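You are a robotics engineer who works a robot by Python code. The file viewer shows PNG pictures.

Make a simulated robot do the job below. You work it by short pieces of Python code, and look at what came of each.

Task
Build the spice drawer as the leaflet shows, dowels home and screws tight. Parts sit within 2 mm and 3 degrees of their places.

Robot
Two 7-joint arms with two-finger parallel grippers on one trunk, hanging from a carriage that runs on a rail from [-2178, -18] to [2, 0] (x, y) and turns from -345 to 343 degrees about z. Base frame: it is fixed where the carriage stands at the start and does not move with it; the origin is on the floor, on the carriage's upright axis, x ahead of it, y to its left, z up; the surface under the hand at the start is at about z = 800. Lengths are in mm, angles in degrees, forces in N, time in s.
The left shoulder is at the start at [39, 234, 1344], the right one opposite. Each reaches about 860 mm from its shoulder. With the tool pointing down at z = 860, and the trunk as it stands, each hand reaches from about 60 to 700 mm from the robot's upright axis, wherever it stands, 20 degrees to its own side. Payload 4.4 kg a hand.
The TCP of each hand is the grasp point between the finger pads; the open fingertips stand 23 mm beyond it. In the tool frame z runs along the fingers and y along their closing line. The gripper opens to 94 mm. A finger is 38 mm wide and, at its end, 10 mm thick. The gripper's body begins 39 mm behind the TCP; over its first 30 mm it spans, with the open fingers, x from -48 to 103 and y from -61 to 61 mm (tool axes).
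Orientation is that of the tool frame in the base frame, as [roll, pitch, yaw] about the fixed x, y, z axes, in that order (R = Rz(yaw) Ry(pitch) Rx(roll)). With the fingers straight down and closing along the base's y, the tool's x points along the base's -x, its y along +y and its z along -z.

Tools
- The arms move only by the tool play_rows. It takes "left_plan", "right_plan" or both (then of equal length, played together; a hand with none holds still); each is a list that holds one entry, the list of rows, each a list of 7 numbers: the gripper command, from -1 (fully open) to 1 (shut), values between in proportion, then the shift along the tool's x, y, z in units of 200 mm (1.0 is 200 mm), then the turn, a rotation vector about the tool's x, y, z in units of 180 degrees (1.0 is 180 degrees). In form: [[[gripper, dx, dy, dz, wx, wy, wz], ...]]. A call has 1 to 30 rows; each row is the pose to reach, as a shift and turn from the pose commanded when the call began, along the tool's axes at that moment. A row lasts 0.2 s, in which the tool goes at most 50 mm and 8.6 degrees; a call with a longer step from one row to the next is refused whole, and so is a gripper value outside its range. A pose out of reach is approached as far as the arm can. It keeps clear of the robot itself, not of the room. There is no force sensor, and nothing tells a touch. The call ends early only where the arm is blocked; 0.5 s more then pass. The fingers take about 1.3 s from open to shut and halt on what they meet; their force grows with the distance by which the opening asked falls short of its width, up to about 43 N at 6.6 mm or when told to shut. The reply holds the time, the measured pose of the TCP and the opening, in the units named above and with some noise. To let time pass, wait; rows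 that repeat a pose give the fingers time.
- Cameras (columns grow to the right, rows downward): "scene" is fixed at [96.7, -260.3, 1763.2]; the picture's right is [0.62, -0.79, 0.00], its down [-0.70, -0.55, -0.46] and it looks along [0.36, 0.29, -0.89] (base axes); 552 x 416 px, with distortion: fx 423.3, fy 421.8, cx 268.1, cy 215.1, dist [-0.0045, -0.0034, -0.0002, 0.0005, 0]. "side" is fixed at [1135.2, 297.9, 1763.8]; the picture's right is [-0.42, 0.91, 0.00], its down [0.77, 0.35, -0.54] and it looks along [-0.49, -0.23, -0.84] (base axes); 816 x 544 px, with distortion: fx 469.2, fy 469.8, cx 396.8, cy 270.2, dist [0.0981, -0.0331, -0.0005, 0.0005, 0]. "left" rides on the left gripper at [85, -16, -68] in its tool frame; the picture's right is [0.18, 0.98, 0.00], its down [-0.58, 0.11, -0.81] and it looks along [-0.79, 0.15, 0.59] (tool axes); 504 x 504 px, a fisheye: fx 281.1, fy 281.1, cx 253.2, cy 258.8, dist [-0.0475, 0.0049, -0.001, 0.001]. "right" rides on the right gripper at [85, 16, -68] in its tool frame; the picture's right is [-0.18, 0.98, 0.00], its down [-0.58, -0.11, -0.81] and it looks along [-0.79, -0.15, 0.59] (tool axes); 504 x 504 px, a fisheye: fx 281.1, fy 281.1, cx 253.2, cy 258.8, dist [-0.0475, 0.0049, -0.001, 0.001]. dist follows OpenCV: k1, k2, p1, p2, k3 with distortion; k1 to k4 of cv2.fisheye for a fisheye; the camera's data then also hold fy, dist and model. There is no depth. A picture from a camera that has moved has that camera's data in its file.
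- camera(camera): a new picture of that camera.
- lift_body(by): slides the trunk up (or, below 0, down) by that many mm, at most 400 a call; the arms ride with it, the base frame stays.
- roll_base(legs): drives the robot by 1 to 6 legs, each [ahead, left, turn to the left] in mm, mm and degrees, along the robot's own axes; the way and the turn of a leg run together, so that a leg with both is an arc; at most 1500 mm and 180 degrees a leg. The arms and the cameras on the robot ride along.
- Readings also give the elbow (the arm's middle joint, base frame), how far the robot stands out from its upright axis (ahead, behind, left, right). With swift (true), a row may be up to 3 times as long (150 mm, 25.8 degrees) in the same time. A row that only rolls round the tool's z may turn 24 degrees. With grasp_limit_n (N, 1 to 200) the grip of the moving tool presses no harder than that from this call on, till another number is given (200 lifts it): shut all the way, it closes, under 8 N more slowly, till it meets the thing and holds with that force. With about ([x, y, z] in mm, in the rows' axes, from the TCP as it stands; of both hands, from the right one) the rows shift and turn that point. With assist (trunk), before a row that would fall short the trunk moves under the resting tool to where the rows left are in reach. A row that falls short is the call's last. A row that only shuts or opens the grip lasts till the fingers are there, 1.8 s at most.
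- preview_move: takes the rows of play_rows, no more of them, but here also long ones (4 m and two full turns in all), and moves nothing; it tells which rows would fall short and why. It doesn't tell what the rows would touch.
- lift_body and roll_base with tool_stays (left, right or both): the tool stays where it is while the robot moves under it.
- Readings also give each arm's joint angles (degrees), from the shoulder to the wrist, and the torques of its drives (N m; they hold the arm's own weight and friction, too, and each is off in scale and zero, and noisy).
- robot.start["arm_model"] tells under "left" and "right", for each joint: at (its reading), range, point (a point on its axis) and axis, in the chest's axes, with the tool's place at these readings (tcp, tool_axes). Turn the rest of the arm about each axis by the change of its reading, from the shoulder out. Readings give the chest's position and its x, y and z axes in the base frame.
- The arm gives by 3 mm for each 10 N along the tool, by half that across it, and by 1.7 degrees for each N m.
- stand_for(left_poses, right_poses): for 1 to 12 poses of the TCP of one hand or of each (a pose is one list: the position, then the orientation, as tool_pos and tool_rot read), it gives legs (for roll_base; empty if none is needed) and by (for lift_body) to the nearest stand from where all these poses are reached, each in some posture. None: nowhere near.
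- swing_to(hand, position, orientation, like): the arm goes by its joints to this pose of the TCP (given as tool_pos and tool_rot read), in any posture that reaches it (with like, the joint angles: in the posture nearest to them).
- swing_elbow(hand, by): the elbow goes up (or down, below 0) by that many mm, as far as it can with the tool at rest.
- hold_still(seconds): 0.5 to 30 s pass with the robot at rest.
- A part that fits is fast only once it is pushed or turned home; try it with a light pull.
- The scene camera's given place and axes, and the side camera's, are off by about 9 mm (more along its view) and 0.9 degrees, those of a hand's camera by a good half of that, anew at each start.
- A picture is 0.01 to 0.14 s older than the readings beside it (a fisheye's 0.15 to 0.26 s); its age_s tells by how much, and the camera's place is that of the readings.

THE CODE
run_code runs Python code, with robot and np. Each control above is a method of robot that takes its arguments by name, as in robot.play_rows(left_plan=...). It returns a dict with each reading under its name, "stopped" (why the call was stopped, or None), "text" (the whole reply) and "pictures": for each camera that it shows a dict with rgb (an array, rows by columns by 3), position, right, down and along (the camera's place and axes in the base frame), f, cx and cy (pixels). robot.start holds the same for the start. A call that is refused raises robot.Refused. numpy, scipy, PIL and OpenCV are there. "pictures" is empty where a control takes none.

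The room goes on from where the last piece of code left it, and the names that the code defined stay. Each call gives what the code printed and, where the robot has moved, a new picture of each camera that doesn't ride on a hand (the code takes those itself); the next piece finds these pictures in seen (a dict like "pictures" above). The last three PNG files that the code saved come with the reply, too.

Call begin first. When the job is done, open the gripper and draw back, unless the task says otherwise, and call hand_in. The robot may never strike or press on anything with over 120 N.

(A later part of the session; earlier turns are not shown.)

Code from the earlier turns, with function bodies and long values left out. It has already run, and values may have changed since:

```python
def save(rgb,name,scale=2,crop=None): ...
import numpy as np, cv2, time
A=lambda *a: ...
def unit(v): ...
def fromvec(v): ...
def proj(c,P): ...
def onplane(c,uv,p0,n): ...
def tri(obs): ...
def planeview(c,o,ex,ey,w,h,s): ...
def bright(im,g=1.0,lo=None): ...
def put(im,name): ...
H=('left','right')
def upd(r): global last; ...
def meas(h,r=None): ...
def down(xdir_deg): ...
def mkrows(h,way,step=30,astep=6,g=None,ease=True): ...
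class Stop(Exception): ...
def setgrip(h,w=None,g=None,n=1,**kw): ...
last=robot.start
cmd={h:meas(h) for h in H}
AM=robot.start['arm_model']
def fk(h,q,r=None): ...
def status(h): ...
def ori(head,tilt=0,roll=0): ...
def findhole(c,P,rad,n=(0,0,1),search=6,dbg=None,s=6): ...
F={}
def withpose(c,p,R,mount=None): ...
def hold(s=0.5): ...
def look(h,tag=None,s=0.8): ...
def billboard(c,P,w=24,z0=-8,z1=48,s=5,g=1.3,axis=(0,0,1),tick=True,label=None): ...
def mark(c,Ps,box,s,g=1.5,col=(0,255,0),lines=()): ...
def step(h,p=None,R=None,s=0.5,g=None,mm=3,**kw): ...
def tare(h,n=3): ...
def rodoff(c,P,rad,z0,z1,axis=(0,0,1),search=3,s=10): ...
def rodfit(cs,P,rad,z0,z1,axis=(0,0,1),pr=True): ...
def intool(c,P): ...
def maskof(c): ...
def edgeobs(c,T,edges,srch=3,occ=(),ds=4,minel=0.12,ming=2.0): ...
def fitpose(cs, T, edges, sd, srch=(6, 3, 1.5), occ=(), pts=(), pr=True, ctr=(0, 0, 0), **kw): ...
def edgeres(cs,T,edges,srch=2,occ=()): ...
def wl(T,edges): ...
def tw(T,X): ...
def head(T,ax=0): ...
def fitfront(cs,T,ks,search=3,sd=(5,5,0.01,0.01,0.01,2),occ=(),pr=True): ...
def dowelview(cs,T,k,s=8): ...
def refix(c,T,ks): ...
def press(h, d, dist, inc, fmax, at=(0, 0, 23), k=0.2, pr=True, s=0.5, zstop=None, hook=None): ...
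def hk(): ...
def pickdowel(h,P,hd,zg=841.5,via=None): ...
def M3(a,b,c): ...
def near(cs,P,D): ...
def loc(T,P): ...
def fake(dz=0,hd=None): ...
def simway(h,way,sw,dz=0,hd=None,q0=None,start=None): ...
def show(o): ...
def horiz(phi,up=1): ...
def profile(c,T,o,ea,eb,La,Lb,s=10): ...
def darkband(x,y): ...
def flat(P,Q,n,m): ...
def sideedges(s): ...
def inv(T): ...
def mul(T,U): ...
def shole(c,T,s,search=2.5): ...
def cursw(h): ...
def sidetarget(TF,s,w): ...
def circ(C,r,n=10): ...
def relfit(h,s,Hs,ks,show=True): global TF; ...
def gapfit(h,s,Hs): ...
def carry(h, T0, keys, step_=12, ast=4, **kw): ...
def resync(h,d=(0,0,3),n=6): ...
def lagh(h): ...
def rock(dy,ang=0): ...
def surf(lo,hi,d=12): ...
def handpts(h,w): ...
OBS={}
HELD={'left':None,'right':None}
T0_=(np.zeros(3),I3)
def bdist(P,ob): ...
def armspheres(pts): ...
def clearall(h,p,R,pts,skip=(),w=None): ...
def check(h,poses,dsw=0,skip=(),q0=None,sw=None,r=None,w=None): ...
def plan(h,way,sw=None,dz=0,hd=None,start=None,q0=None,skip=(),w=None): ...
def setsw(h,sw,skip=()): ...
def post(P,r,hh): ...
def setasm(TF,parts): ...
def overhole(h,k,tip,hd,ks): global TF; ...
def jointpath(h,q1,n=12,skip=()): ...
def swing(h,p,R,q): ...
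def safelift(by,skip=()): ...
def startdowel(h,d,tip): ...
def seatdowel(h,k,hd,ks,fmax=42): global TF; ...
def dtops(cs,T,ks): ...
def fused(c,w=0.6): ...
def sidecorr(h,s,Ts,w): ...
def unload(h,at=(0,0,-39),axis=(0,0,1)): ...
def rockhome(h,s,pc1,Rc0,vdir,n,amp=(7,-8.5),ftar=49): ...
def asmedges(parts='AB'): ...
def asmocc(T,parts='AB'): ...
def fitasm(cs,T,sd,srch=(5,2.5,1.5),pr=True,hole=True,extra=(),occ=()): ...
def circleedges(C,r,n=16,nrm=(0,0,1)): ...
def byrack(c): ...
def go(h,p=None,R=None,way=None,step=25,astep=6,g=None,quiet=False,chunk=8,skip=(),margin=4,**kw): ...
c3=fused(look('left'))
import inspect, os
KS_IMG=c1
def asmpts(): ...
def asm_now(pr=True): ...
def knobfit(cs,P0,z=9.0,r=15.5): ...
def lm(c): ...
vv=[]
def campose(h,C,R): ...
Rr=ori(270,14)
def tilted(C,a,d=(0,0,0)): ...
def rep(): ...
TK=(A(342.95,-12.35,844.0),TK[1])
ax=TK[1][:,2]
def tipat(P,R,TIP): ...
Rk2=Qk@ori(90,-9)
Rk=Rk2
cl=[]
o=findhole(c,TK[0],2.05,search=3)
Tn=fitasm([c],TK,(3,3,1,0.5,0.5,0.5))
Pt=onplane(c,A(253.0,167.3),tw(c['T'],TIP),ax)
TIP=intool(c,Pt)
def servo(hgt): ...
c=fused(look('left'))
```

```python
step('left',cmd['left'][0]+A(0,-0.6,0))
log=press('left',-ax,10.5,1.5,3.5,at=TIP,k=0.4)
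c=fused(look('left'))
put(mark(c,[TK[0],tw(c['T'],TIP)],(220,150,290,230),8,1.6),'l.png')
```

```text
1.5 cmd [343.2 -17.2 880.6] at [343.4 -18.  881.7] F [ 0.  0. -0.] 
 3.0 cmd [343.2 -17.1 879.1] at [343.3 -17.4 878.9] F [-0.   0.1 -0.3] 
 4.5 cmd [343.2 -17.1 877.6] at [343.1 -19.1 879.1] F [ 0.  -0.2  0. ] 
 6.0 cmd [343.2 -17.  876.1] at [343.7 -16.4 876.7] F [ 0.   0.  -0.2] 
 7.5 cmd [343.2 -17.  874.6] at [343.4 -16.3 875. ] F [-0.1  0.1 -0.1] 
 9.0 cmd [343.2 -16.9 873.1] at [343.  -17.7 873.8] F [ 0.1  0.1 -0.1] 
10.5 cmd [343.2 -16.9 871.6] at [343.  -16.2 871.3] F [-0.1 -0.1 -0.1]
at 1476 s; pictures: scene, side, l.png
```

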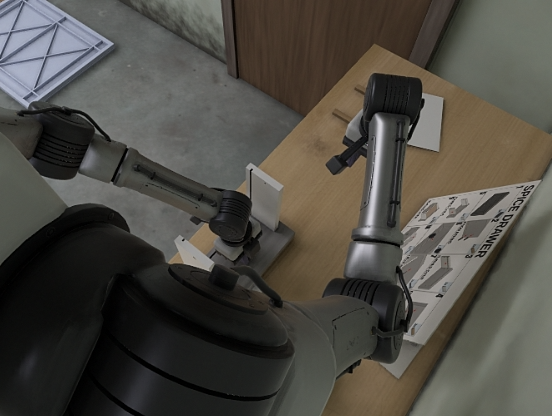

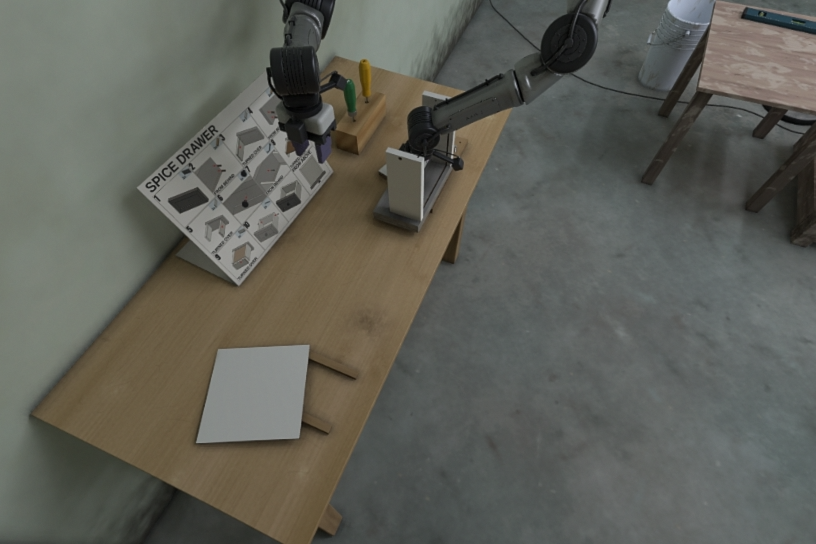

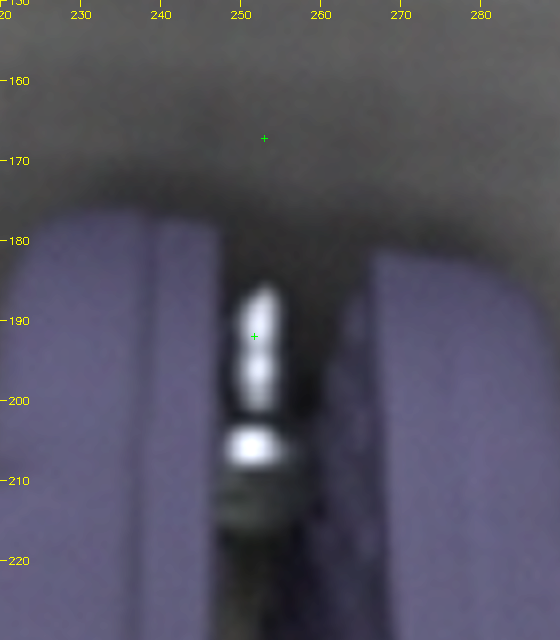

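```python
setgrip('left',20); HELD['left']=None
c1=fused(look('left'))
setgrip('left',60,grasp_limit_n=200)
go('left',cmd['left'][0]+A(0,0,12),Rk,step=8,skip=('front',))
c2=fused(look('left'))
ims=[billboard(cc,TK[0],w=20,z0=-6,z1=18,s=20,g=1.8,axis=ax)[0] for cc in (c1,c2)]
# view from above
def campose(h,C,R):
    c=withpose(vv[-1] if h=='right' else KS_IMG,np.zeros(3),R); return A(C)-c['position']
Rt=ori(90,14); P=campose('left',TK[0]+ax*118,Rt)
go('left',P,Rt,step=12); c3=fused(look('left'))
ims.append(bright(planeview(c3,TK[0]+ax*10+A(-12,12,0),A(1,0,0),A(0,-1,0),24,24,20),1.8))
put(np.hstack(ims),'a.png')
```

```text
L [343.  -16.2 871.3] err [-0.2  0.7 -0.3] rerr [ 0.1 -0.1 -0.2] open 19.7 q [ 36  -1 -98  59  45 -55 -27] sw 61 elb [ 208  244 1210]
L [343.  -16.2 871.3] err [-0.2  0.7 -0.3] rerr [ 0.1 -0.1 -0.2] open 59.7 q [ 36  -1 -98  59  45 -55 -27] sw 61 elb [ 208  244 1210]
L [343.6 -17.7 884.3] err [ 0.4 -0.8  0.7] rerr [ 0.1 -0.1 -0.2] open 59.7 q [ 36   0 -97  62  44 -57 -25] sw 61 elb [ 212  252 1210]
PREVIEW left hand would fall short: row 5, 6, 7 (row 5: the arm would meet the robot's body; short by 7.0 mm and 2.0 degrees; the last pose is in reach with the trunk moved by -100.0 mm; with assist the robot looks for a place from which the rows are in reach)
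Traceback (most recent call last):
  File "code144", line 11, in <module>
    go('left',P,Rt,step=12); c3=fused(look('left'))
    ~~^^^^^^^^^^^^^^^^^^^^^
Stop: preview
at 1480 s; pictures: scene, side
```

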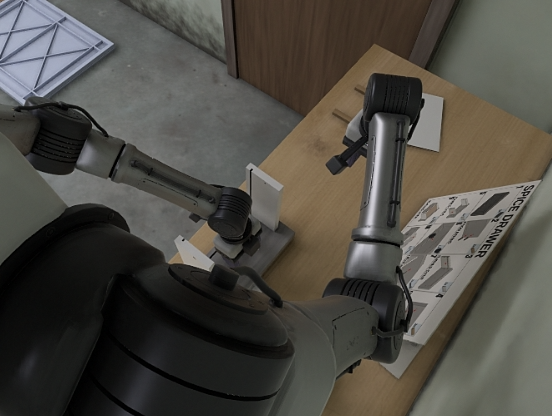

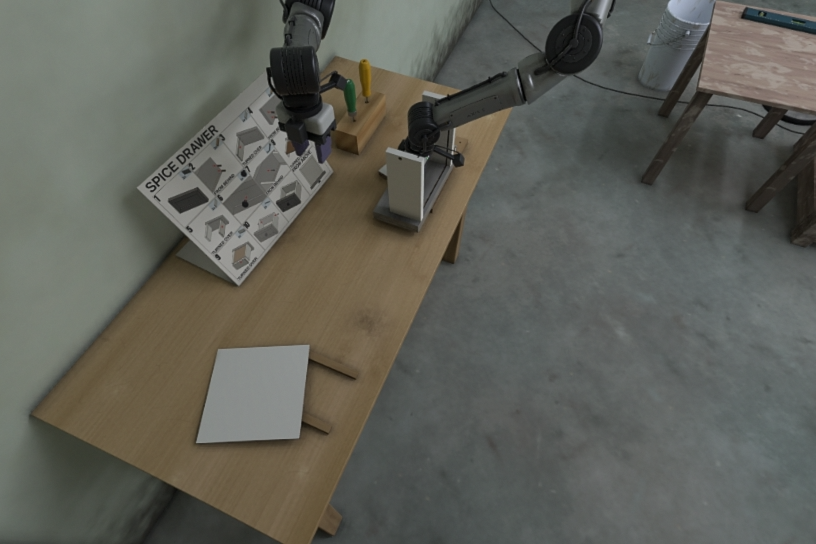

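```python
Rt=ori(90,4); P=campose('left',TK[0]+ax*105+A(0,25,0),Rt); print(P)
go('left',P,Rt,step=12); c3=fused(look('left'))
ims.append(bright(planeview(c3,TK[0]+ax*10+A(-12,12,0),A(1,0,0),A(0,-1,0),24,24,20),1.8))
put(np.hstack(ims),'a.png')
```

```text
[358.82 -77.32 869.68]
PREVIEW left hand would fall short: row 6 (row 6: the arm would meet the robot's body; short by 11.0 mm and 2.0 degrees; the last pose is in reach with the trunk moved by -100.0 mm; with assist the robot looks for a place from which the rows are in reach)
Traceback (most recent call last):
  File "code145", line 2, in <module>
    go('left',P,Rt,step=12); c3=fused(look('left'))
    ~~^^^^^^^^^^^^^^^^^^^^^
Stop: preview
at 1480 s; pictures: scene, side
```

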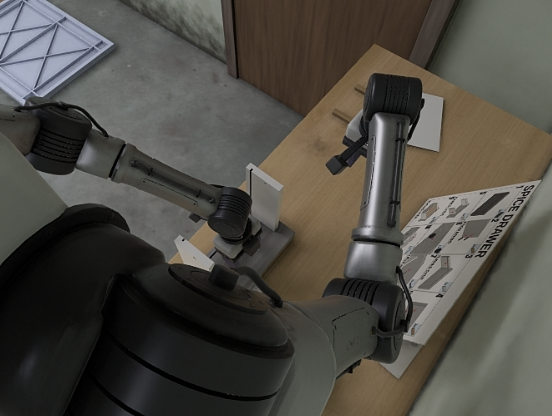

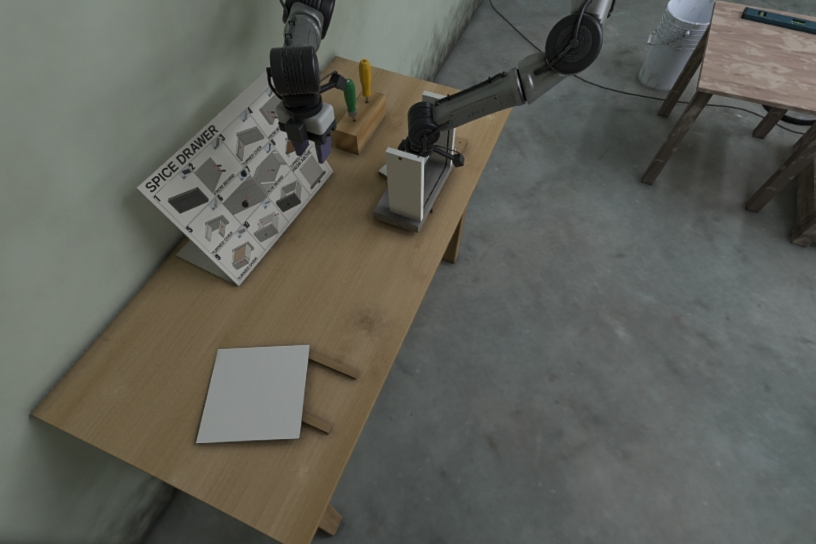

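```python
OBS['kscrew']=(T0_,TK[0]+A(-4,-4,0),TK[0]+A(4,4,10))
go('left',A(343,0,930),ori(90,0),step=12)
go('left',way=[(A(345,150,950),ori(90,0)),(A(400,240,980),ori(120,0))],step=20)
setgrip('right',94)
go('right',way=[(A(400,-90,1110),down(250)),(A(345,10,1095),down(270))],step=20)
go('right',A(345,30,1000),down(270),step=20)
P=campose('right',TK[0]+ax*112,Rr); go('right',P,Rr,step=15); c3=fused(look('right'))
ims.append(bright(planeview(c3,TK[0]+ax*9+A(-12,12,0),A(1,0,0),A(0,-1,0),24,24,20),1.8))
put(np.hstack(ims),'a.png')
```

```text
L [342.8  -0.2 931.5] err [-0.2 -0.2  1.5] rerr [-0.1 -0.  -0. ] open 59.7 q [ 41   3 -99  74  43 -70 -18] sw 64 elb [ 231  277 1227]
L [399.6 239.5 980.7] err [-0.4 -0.5  0.7] rerr [-0.4 -0.   0.2] open 59.7 q [ 46  32 -88  87  52 -68 -10] sw 80 elb [ 192  453 1284]
R [ 560.6 -149.2 1110.5] err [0.6 0.8 0.5] rerr [0.1 0.1 0.1] open 93.9 q [  24   19  -18   91   26 -108   30] sw 27 elb [ 278 -296 1199]
R [ 344.7   10.4 1096.1] err [-0.3  0.4  1.1] rerr [-0.3 -0.2  0. ] open 93.9 q [  23   21  -58  115   32 -107  -13] sw 39 elb [ 261 -296 1188]
R [ 346.1   29.8 1000.4] err [ 1.1 -0.2  0.4] rerr [-0.3 -0.2 -0.1] open 93.9 q [ 20  18 -63  99  26 -92 -16] sw 38 elb [ 241 -277 1177]
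R [360.5  50.5 874.1] err [ 1.5  0.6 -0.1] rerr [ 0.1 -0.1 -0.1] open 93.9 q [ 24   3 -68  61  20 -82 -20] sw 37 elb [ 245 -180 1173]
at 1496 s; pictures: scene, side, a.png
```

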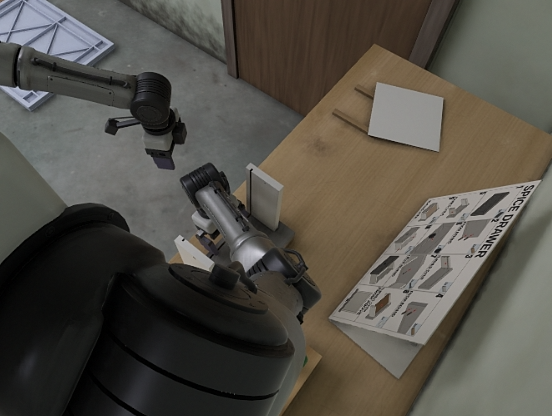

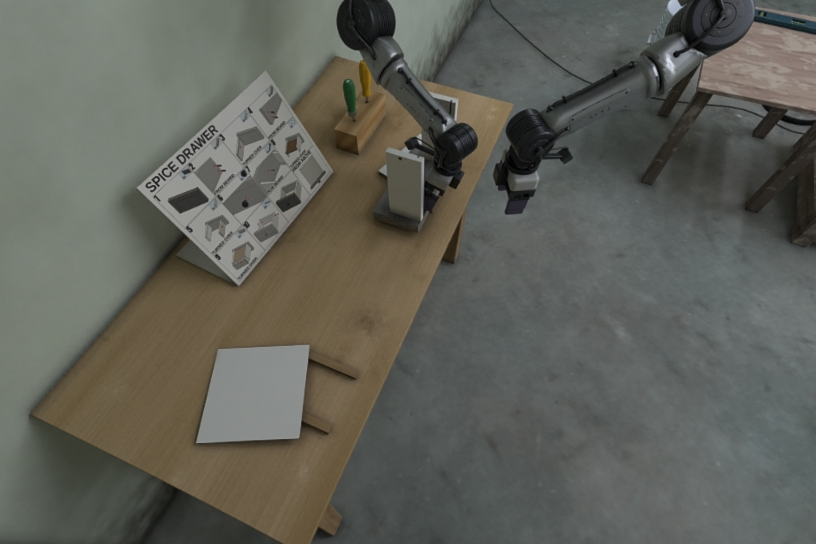

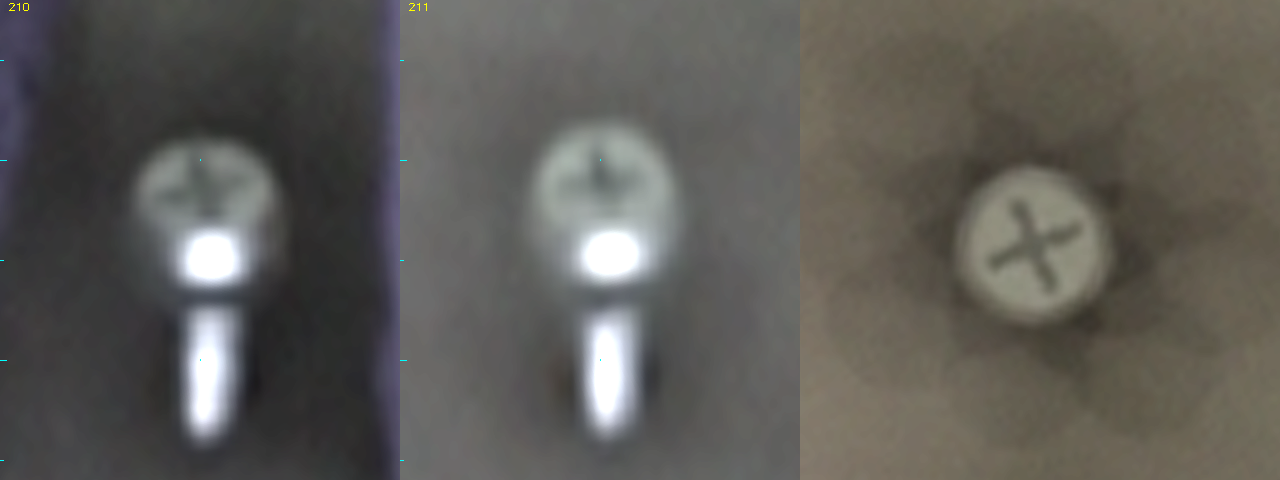

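```python
KH=findhole(c3,TK[0]+ax*7.5,3.9,search=2); print(KH['P'],KH['r'],KH['rms'])
go('right',A(345,20,1000),down(270),step=20)
go('right',A(345,20,1100),down(270),step=20)
r0=fake(0,None); print({k:v for k,v in r0.items() if 'chest' in k})
def fake2(dx,dz,hd):
    r=dict(fake(dz,hd)); r['chest position']=list(A(r['chest position'])+A(dx,0,0)); return r
def plan2(h,way,sw,dx,dz,hd,q0,skip=(),w=None):
    keep=cmd[h]; cmd[h]=way[0]; ps=mkrows(h,way[1:],15,4); cmd[h]=keep
    r=fake2(dx,dz,hd); o=check(h,ps,0,skip,q0,sw,r,w); pts=fk(h,o[3],r)[2]; print(o[0],'res',o[1],'lim',o[2],'q',o[3],'elb',pts[3].round()); return o
print(AM['right']['range'])
for dx,dz,hd_,sw in ((-200,0,11.7,25),(-200,50,11.7,25),(-250,50,11.7,30),(-250,50,25,30),(-300,50,25,30),(-300,50,45,35),(-200,100,0,20)):
    print(dx,dz,hd_,sw)
    plan2('right',[(A(218,-256,970),down(90)),(A(218,-256,1070),down(90))],sw,dx,dz,hd_,A(20,20,-30,100,10,-90,100),skip=('green',))
    plan2('right',[(A(343,-12,1015),down(270)),(A(343,-12,1060),down(270))],sw+10,dx,dz,hd_,A(20,20,-60,80,10,-90,0),skip=('green',))
```

```text
[345.37 -11.67 851.5 ] 4.186431315440675 0.9861579483733146
R [344.8  20.9 999.3] err [-0.2  0.9 -0.7] rerr [-0.1  0.   0. ] open 93.9 q [ 19  19 -62 100  26 -92 -17] sw 38 elb [ 236 -287 1178]
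R [ 344.1   20.9 1100.2] err [-0.9  0.9  0.2] rerr [-0.2  0.   0. ] open 93.9 q [  23   19  -58  114   31 -108  -13] sw 37 elb [ 260 -283 1186]
{'chest position': [np.float64(-1.5), np.float64(0.1), np.float64(1513.9)], 'chest axes': [[0.9791, 0.2032, 0.0], [-0.2032, 0.9791, 0.0], [0.0, 0.0, 1.0]]}
[[-66.0, 170.0], [-23.0, 147.0], [-147.0, 147.0], [2.0, 144.0], [-164.0, 164.0], [-115.0, 115.0], [-172.0, 172.0]]
-200 0 11.7 25
[('fing-yellow', 15), ('body-green', 26), ('body-yellow', 29)] res 0 lim [ 60  40 145  30 144   7  65] q [  -5   19    2  114   20 -108  107] elb [ -90. -342. 1159.]
[('fing-sideB', 33), ('fing-sideA', 33), ('body-sideB', 41)] res 0 lim [ 97  35 105  65 134  19 128] q [ 32  13 -41  79  30 -96 -43] elb [ 110. -240. 1213.]
-200 50 11.7 25
[('fing-yellow', 15), ('body-green', 26), ('body-yellow', 29)] res 0 lim [ 60  38 146  38 146  15  67] q [  -6   17    1  106   18 -100  105] elb [ -99. -330. 1205.]
[('fing-sideB', 33), ('fing-sideA', 33), ('body-sideB', 41)] res 0 lim [ 97  33 104  63 136  27 126] q [ 31  12 -42  70  28 -88 -45] elb [ 103. -235. 1258.]
-250 50 11.7 30
[('fing-yellow', 15), ('body-green', 26), ('body-yellow', 29)] res 0 lim [ 68  43 140  46 142  17  63] q [  2  22  -4  98  22 -98 109] elb [ -94. -348. 1217.]
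[('fing-sideB', 33), ('fing-sideA', 33), ('body-sideB', 41)] res 0 lim [105  31 101  47 131  32 121] q [ 39  10 -46  56  33 -83 -49] elb [  90. -212. 1288.]
-250 50 25 30
[('fing-yellow', 15), ('body-green', 26), ('body-yellow', 29)] res 0 lim [ 54  40 131  38 143  17  67] q [-12  19  16 106  21 -98 105] elb [-101. -332. 1214.]
[('fing-sideB', 33), ('fing-sideA', 33), ('body-sideB', 41)] res 0 lim [ 93  44 114  65 132  27 126] q [ 27  22 -32  73  32 -88 -44] elb [ 103. -231. 1261.]
-300 50 25 30
[('fing-yellow', 15), ('body-green', 26), ('body-yellow', 29)] res 0 lim [ 62  43 133  47 141  17  67] q [ -4  22  14  97  23 -98 105] elb [ -98. -326. 1218.]
[('fing-sideB', 33), ('fing-sideA', 33), ('body-sideB', 41)] res 0 lim [101  41 114  50 131  32 120] q [ 35  20 -32  59  33 -83 -50] elb [  87. -201. 1286.]
-300 50 45 35
[('fing-yellow', 15), ('body-green', 26), ('body-yellow', 29)] res 0 lim [ 45  36 104  40 139  18  73] q [-21  14  43 104  25 -97  99] elb [-104. -292. 1221.]
[('fing-sideB', 33), ('fing-sideA', 33), ('body-sideB', 41)] res 0 lim [ 76  56 139  65 129  28 125] q [ 10  34  -6  79  35 -87 -46] elb [  99. -223. 1262.]
-200 100 0 20
[('fing-yellow', 15), ('body-green', 26), ('body-yellow', 29)] res 0 lim [ 70  34 133  54 150  23  70] q [  4  13 -12  90  14 -92 102] elb [-105. -312. 1251.]
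[('fing-sideB', 33), ('fing-sideA', 33), ('body-sideB', 41)] res 0 lim [104  14 100  26 138  40 114] q [ 38  -5 -47  42  25 -75 -55] elb [  84. -179. 1335.]
at 1500 s; pictures: scene, side
```

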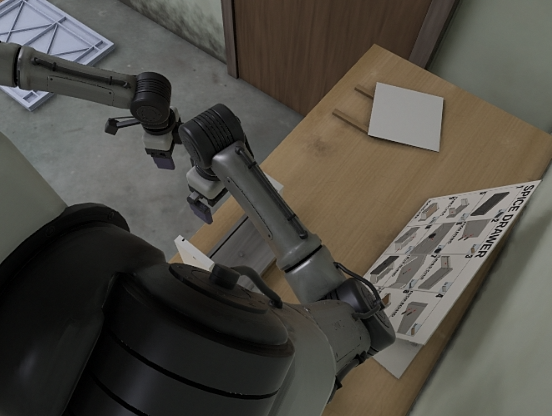

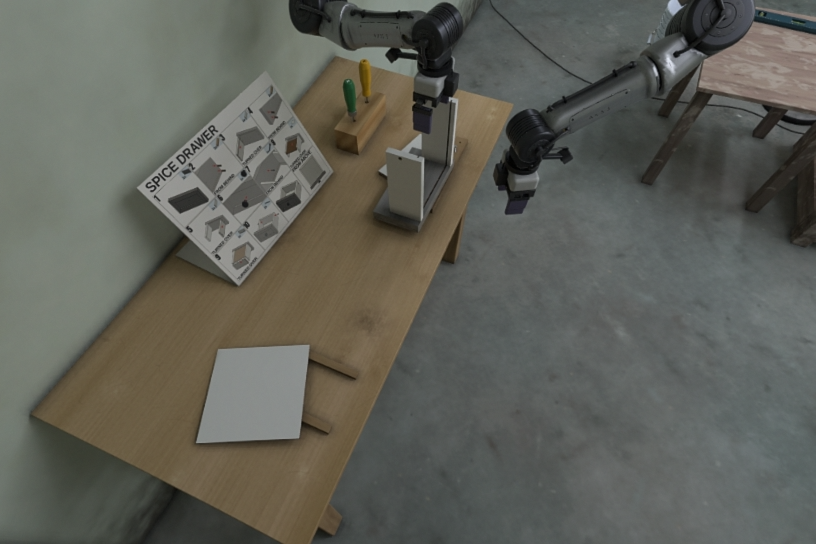

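```python
safelift(50)
def drive(dx,deg=0,**kw):
    x,y,hd_=last['robot x, y, heading']; a=np.radians(hd_-0.47)
    r=upd(robot.roll_base(legs=[[float(dx*np.cos(a)),float(-dx*np.sin(a)),float(deg)]],**kw)); hold(0.8)
    print([l for l in r['text'].split('\n') if not l.startswith(('left','right'))])
    for h in H:
        if kw.get('tool_stays') not in (h,'both'): cmd[h]=meas(h)
        status(h)
    if r['stopped']: raise Stop('roll')
drive(-200)
resync('right'); resync('left')
go('right',A(250,10,1120),down(270))
c=fused(look('right')); Tn=fitasm([c],TK,(3,3,1,0.5,0.5,0.5)); o=findhole(c,F['r7'],2.0,search=3); print(o['P']-F['r7'])
save(c['rgb'],'r.png',1.5)
```

```text
L [ 399.9  238.6 1029.2] err [-0.1 -1.4 -0.8] rerr [-0.4  0.   0.1] open 59.7 q [ 46  32 -89  87  52 -68  -9] sw 81 elb [ 192  454 1331]
R [ 345.3   20.9 1149.8] err [ 0.3  0.9 -0.2] rerr [-0.2  0.   0. ] open 93.9 q [  23   19  -58  114   32 -108  -12] sw 38 elb [ 260 -285 1238]
['time: 1502.9', 'trunk travel left (down, up): [-701.0, 69.0]', 'robot x, y, heading: [-200.8, -3.3, 11.6]', 'stands out: [495.0, 94.0, 474.0, 407.0]', 'chest position: [-199.6, -1.1, 1564.3]', 'chest axes: [[0.9791, 0.2032, -0.0002], [-0.2032, 0.9791, -0.0001], [0.0001, 0.0001, 1.0]]']
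L [ 199.3  238.2 1029.7] err [0. 0. 0.] rerr [0. 0. 0.] open 59.7 q [ 46  32 -89  87  52 -68  -9] sw 81 elb [  -6  451 1332]
R [ 145.2   18.8 1149.8] err [0. 0. 0.] rerr [0. 0. 0.] open 93.9 q [  23   19  -58  114   32 -108  -12] sw 38 elb [  65 -288 1237]
resync [ 1.24 -0.35 -0.16 -0.    0.02 -0.02] [0.31 0.25 0.67]
resync [-0.13  0.1   0.14 -0.01  0.07  0.03] [0.17 0.49 0.34]
R [ 250.6   10.5 1121.3] err [0.6 0.5 1.3] rerr [-0.2  0.1 -0. ] open 93.9 q [ 32  20 -56  96  37 -98 -23] sw 45 elb [ 106 -283 1264]
asm [343.3  -11.84 843.95] head 179.89 up [-0.01 -1.83 57.27] holes 0
[1.12 0.18 0.  ]
at 1519 s; pictures: scene, side, r.png
```

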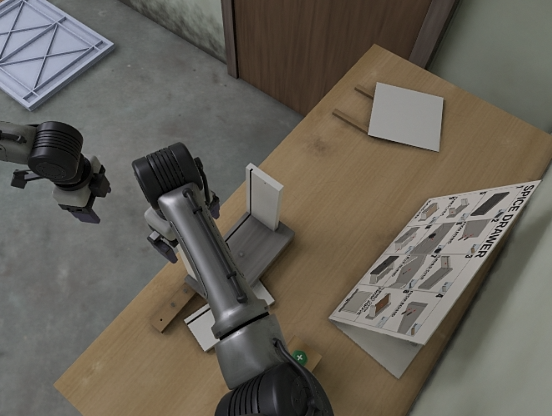

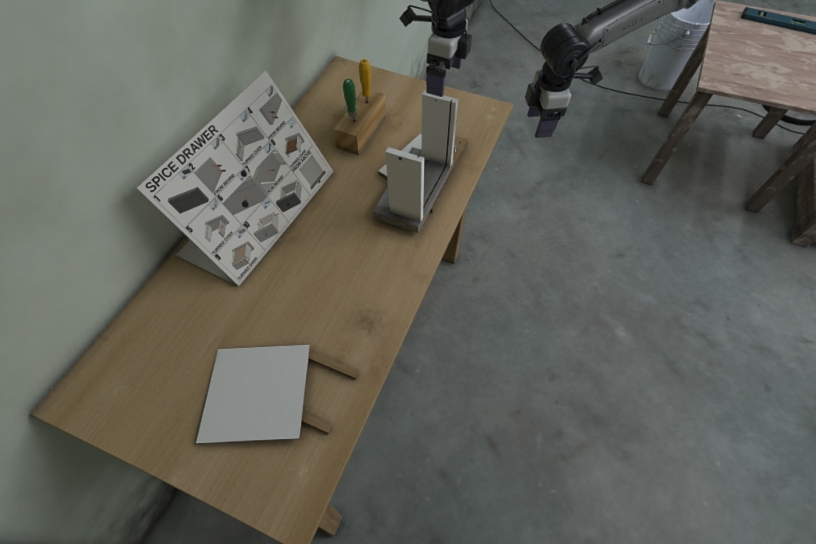

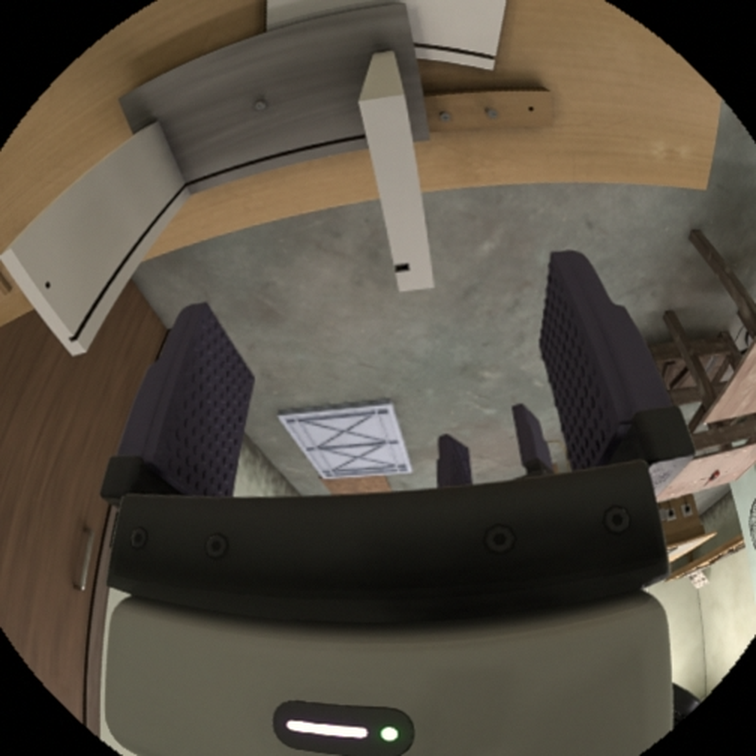

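```python
setsw('right',30)
sv=[]
go('right',way=[(A(230,-100,1110),down(200)),(A(200,-190,1060),down(120))],step=20); sv.append(fused(look('right')))
go('right',A(180,-180,960),down(90),step=20); sv.append(fused(look('right')))
go('right',way=[(A(200,-190,1060),down(90)),(A(218,-290,1050),down(90))],step=20); sv.append(fused(look('right')))
put(np.hstack([cv2.resize(bright(c['rgb'],1.2),(660,660)) for c in sv]),'r.png')
```

```text
sw 45 -> 32
R [ 199.9 -189.9 1060.6] err [-0.1  0.1  0.6] rerr [-0.1  0.1 -0. ] open 93.9 q [  -6   -2    6  108   -1 -102   65] sw -1 elb [-122 -216 1189]
R [ 178.3 -178.4  960.6] err [-1.7  1.6  0.6] rerr [-0.2  0.3  0.2] open 93.9 q [ -6 -11  15  92  -9 -83  86] sw -16 elb [-138 -164 1191]
R [ 218.  -288.4 1049.4] err [ 0.   1.6 -0.6] rerr [-0.1  0.2  0.2] open 93.9 q [  -2   -2   24  102   -1 -100   78] sw -1 elb [-101 -221 1188]
at 1534 s; pictures: scene, side, r.png
```

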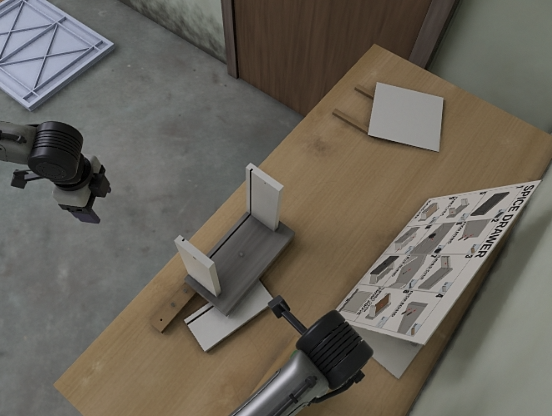

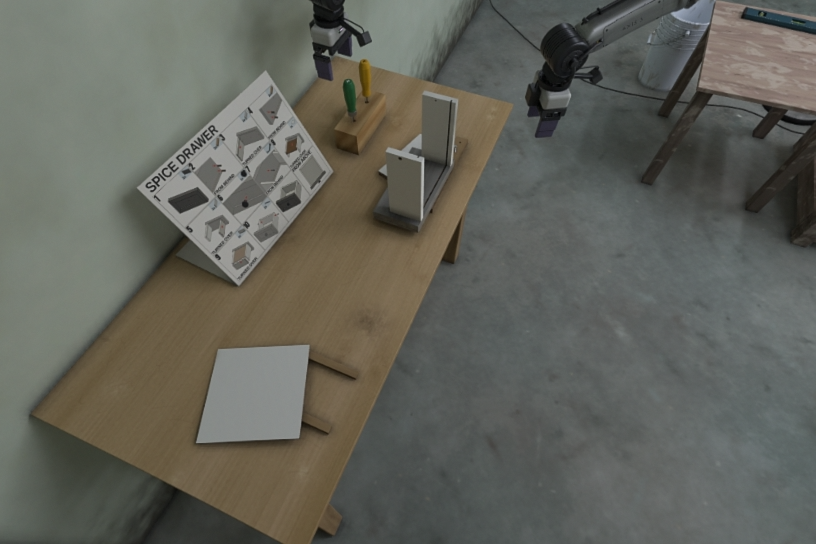

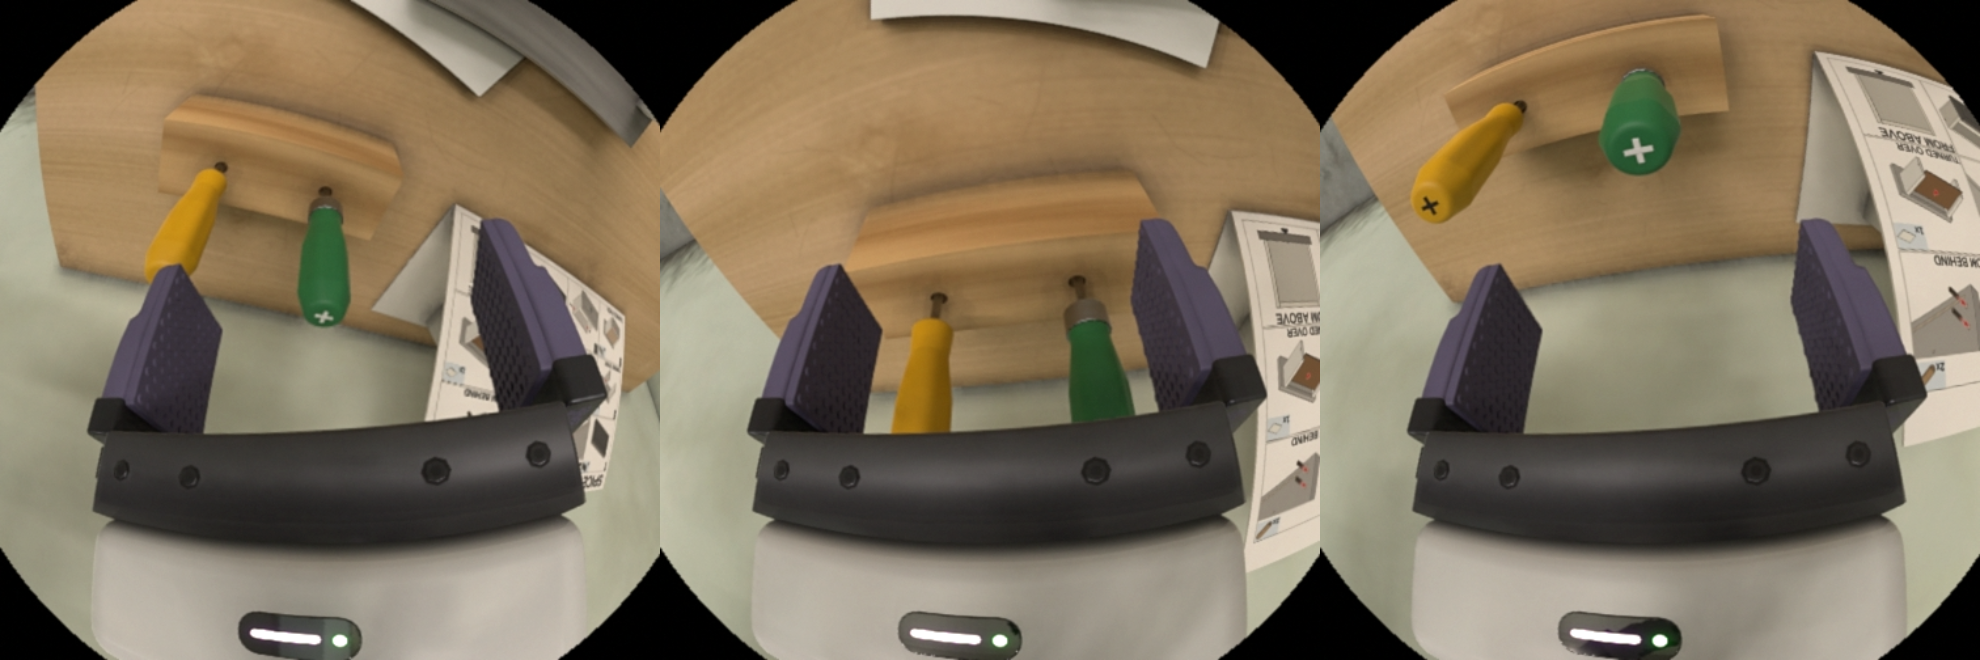

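```python
G0=A(218,-256,995)
Rt=ori(90,16); P=campose('right',G0+A(0,0,135),Rt); print(P)
go('right',P,Rt,step=15); sv.append(fused(look('right')))
go('right',way=[(A(218,-256,1050),down(120)),(A(225,-256,1040),down(180))],step=20); sv.append(fused(look('right')))
go('right',A(218,-250,1040),down(250),step=20); sv.append(fused(look('right')))
def whitecross(c,P,col='w'):
    u,v=proj(c,P).round().astype(int); im=c['rgb'][v-22:v+22,u-22:u+22].astype(float)
    m=im[...,0]; m=np.clip(m-0.5*(m.max()+np.median(m)),0,None); yy,xx=np.mgrid[:44,:44]
    return A(u-22+(m*xx).sum()/m.sum(),v-22+(m*yy).sum()/m.sum())
ims=[bright(planeview(c,G0+A(-22,22,0),A(1,0,0),A(0,-1,0),44,44,7),1.3) for c in (sv[0],)+tuple(sv[2:])]
put(np.hstack(ims),'a.png')
put(np.hstack([billboard(c,A(218,-256,870),w=50,z0=-10,z1=140,s=5)[0] for c in (sv[0],sv[1],sv[4],sv[5])]+[billboard(c,A(130,-256,870),w=50,z0=-10,z1=140,s=5)[0] for c in (sv[0],sv[1])]),'b.png')
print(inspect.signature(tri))
```

```text
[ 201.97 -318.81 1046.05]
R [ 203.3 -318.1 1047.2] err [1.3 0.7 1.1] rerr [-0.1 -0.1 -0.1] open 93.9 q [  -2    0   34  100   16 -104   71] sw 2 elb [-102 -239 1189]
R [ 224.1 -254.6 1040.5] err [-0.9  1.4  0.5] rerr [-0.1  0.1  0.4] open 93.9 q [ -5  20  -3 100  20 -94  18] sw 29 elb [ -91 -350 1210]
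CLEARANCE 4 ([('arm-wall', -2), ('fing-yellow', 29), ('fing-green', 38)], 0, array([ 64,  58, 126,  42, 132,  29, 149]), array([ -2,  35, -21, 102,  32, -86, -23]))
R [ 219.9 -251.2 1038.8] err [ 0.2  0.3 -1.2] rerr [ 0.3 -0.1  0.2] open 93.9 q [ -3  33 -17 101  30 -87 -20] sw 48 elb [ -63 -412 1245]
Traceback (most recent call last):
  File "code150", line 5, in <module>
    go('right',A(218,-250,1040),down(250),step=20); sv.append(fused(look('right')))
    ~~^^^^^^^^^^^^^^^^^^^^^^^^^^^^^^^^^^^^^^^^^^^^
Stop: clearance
at 1544 s; pictures: scene, side
```

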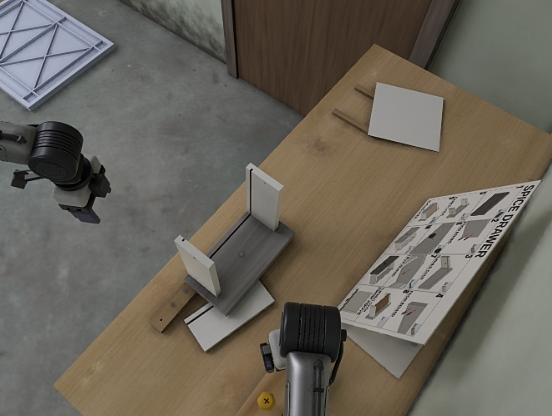

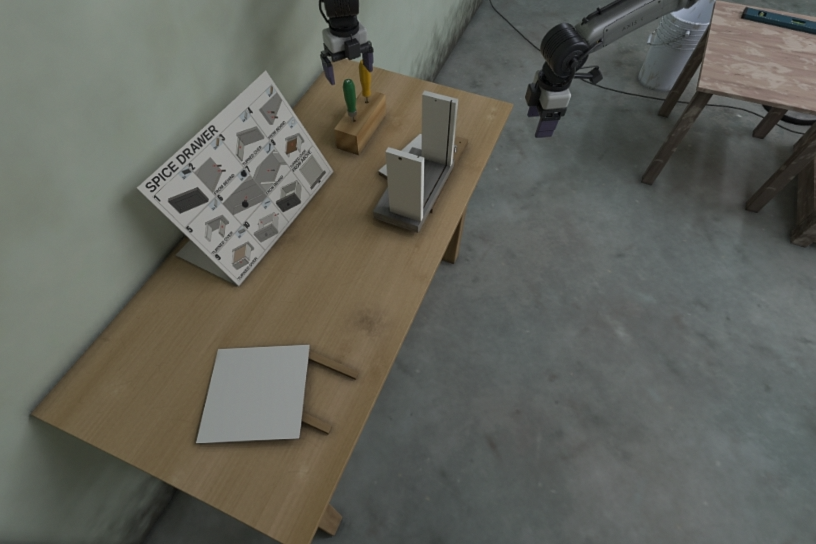

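```python
setsw('right',28)
sv.append(fused(look('right')))
def whitecross(c,P,col='w'):
    u,v=proj(c,P).round().astype(int); im=c['rgb'][v-22:v+22,u-22:u+22].astype(float)
    m=im[...,0]; m=np.clip(m-0.5*(m.max()+np.median(m)),0,None); yy,xx=np.mgrid[:44,:44]
    return A(u-22+(m*xx).sum()/m.sum(),v-22+(m*yy).sum()/m.sum())
ims=[bright(planeview(c,G0+A(-22,22,0),A(1,0,0),A(0,-1,0),44,44,7),1.3) for c in (sv[0],)+tuple(sv[2:])]
put(np.hstack(ims),'a.png')
put(np.hstack([billboard(c,A(218,-256,870),w=50,z0=-10,z1=140,s=5)[0] for c in (sv[0],sv[1],sv[4],sv[5])]+[billboard(c,A(130,-256,870),w=50,z0=-10,z1=140,s=5)[0] for c in (sv[0],sv[1])]),'b.png')
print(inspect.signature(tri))
```

```text
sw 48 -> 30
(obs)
at 1546 s; pictures: scene, side, a.png, b.png
```

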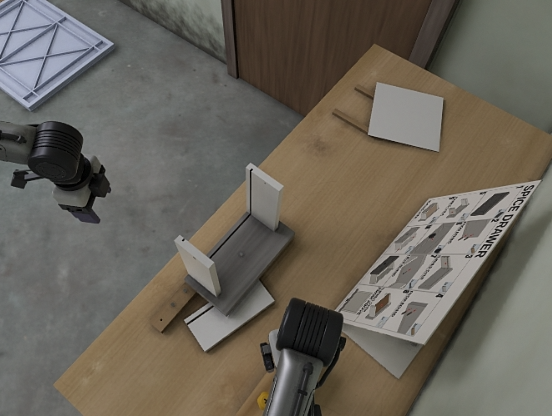

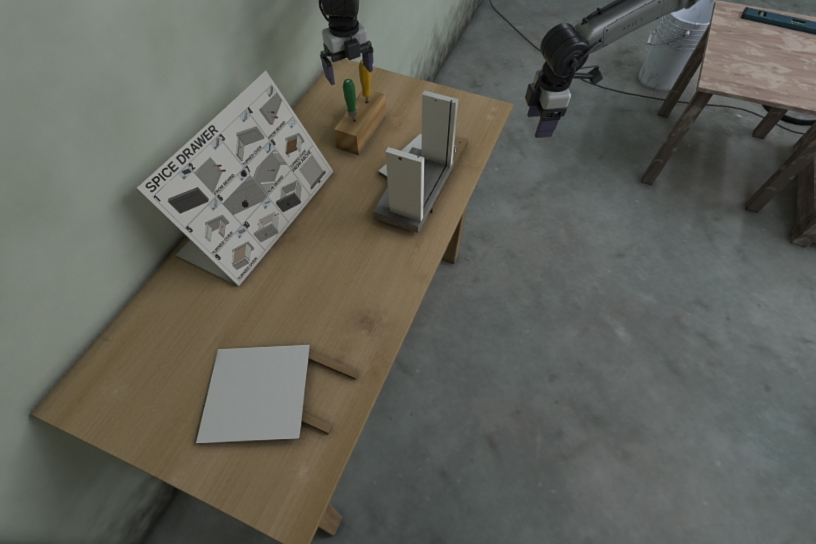

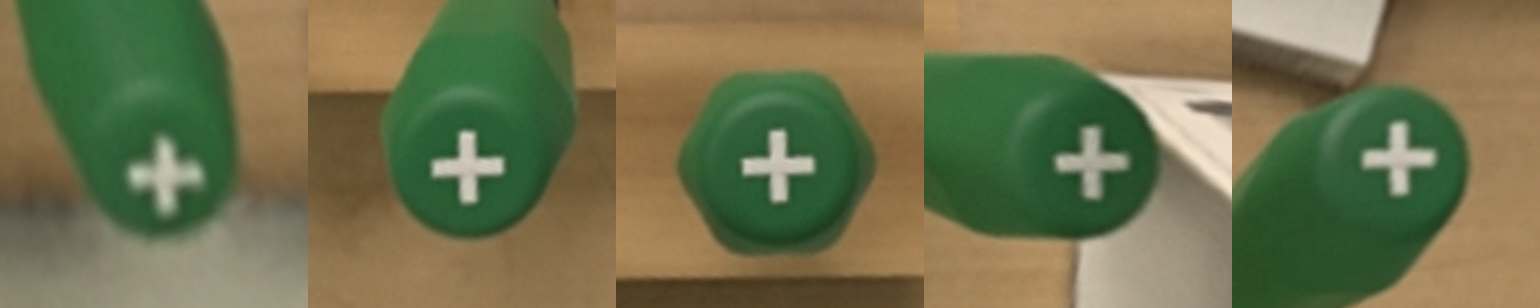

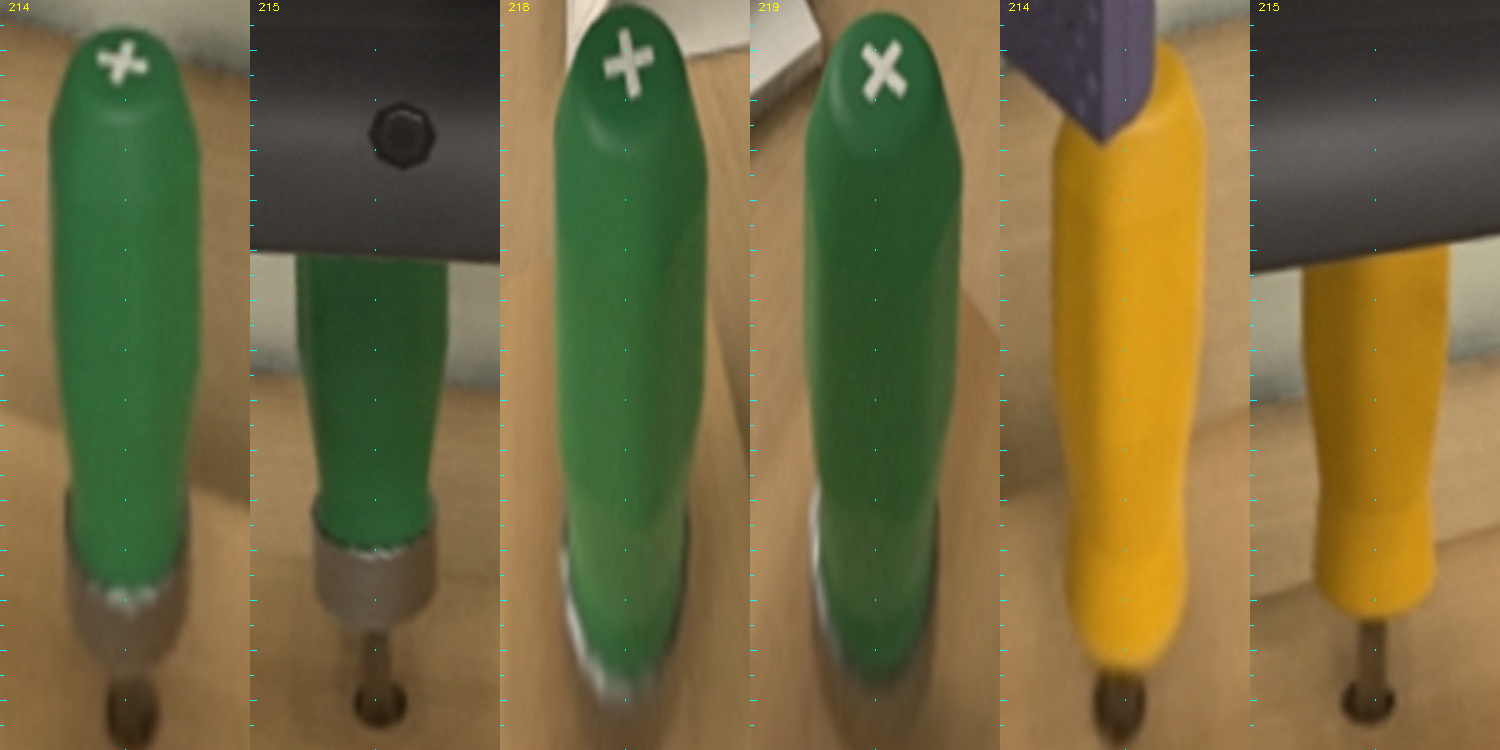

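```python
cc=[sv[0]]+sv[2:]
GT=tri([(c,whitecross(c,A(219,-257,997))) for c in cc]); print(GT)
GT=GT[0] if isinstance(GT,tuple) else GT
GH=[findhole(c,A(218.5,-256,870.5),5,search=3) for c in sv[:2]]; print([(o['P'].round(1),round(o['r'],1),round(o['rms'],2)) for o in GH])
Pf=rodfit([sv[0],sv[1],sv[4],sv[5]],A(218,-256,900),12.3,-2,3)
Pm=rodfit([sv[0],sv[4],sv[5]],A(218.5,-256.5,960),15.2,-8,8)
for c in sv[:2]: print(rodoff(c,A(218,-256,880),2.8,-3,3,search=2)[:2], rodoff(c,A(130,-256,882),2.5,-3,3,search=2)[:2])
put(np.hstack([billboard(c,A(218,-256,870),w=30,z0=-10,z1=45,s=10,g=1.8)[0] for c in (sv[0],sv[1])]+[billboard(c,A(130,-256,870),w=30,z0=-10,z1=45,s=10,g=1.8)[0] for c in (sv[0],sv[1])]),'b.png')
```

```text
(array([ 219.18, -256.26, 1006.5 ]), [4.14, 4.72, 2.2, 7.95, 5.96])
[(array([ 216.2, -254.6,  870.5]), np.float64(5.1), np.float64(0.41)), (array([ 216.9, -255.2,  870.5]), np.float64(5.3), np.float64(0.41))]
rod [ 218.08 -256.21  900.  ] res [-0.5  0.   0.9 -0.5] w 24.41
rod [ 218.36 -257.3   960.  ] res [-0.  0. -0.] w 30.4
(np.float64(0.07941367488548368), np.float64(4.958237967738396)) (np.float64(-2.2963981671867453), np.float64(4.693145279218333))
(np.float64(0.16489477214735482), np.float64(5.576342378845122)) (np.float64(-0.5991458879633995), np.float64(5.361983757747508))
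at 1546 s; pictures: b.png
```

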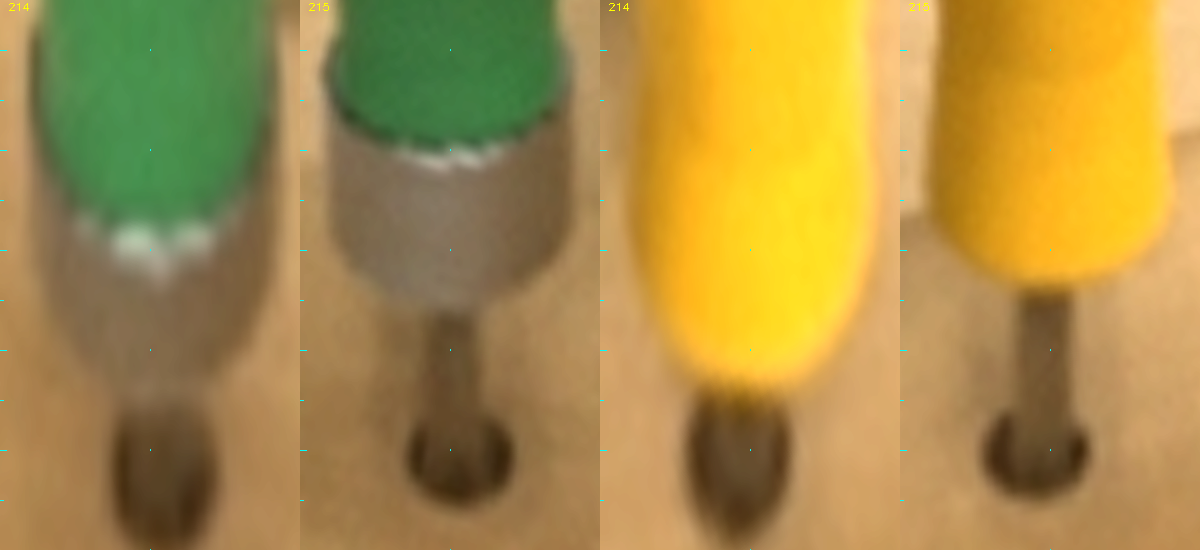

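```python
pp=[(219.7,-259.3),(218.9,-257.7),(219.3,-257.6),(220,-257.1),(219.9,-256.6)]
GT,res=tri([(c,proj(c,A(*p,995))) for c,p in zip(cc,pp)]); print(GT,res)
GP=A(218.08,-256.21,900); gax=unit(GT-GP); print(gax*57.3)
Qg=fromvec(np.degrees(np.cross(A(0,0,1),gax))); Rg=Qg@down(181.5)
Pg=GT-gax*22
go('right',Pg+gax*65,Rg,step=15); setgrip('right',50)
c=fused(look('right')); print(intool(c,onplane(c,whitecross(c,GT),GT,gax)))
go('right',Pg,Rg,step=12,skip=('green',))
c=fused(look('right')); sv.append(c)
for z in (0,15,30): print(rodoff(c,Pg-gax*z,14.3,-3,3,axis=gax,search=3)[:2])
put(mark(c,[GT,Pg,GP],(130,60,380,340),3,lines=[(GT,GT-gax*125)]),'r.png')
```

```text
[ 219.12 -257.25  996.42] [0.36, 0.36, 0.77, 0.82, 0.11]
[ 0.62 -0.62 57.29]
R [ 219.5 -256.4 1038.4] err [-0.1  1.3 -1. ] rerr [ 0.1  0.  -0. ] open 93.9 q [ -5   7  10 101   9 -98   2] sw 12 elb [-106 -276 1192]
R [ 219.5 -256.6 1038.4] err [-0.1  1.1 -1. ] rerr [ 0.1  0.  -0. ] open 49.8 q [ -5   7  10 101   9 -98   2] sw 12 elb [-106 -276 1192]
[-11.23   2.52  42.81]
R [ 218.8 -255.6  975.3] err [-0.1  1.4  0.9] rerr [ 0.1  0.  -0. ] open 49.8 q [ -4   7   9  89   8 -87   1] sw 12 elb [-102 -271 1192]
(np.float64(-0.6150587609819116), np.float64(28.372601442769085))
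(np.float64(1.4057803542707568), np.float64(28.746859898392543))
(np.float64(0.9979907738148706), np.float64(29.195743349966662))
at 1553 s; pictures: scene, side, r.png
```

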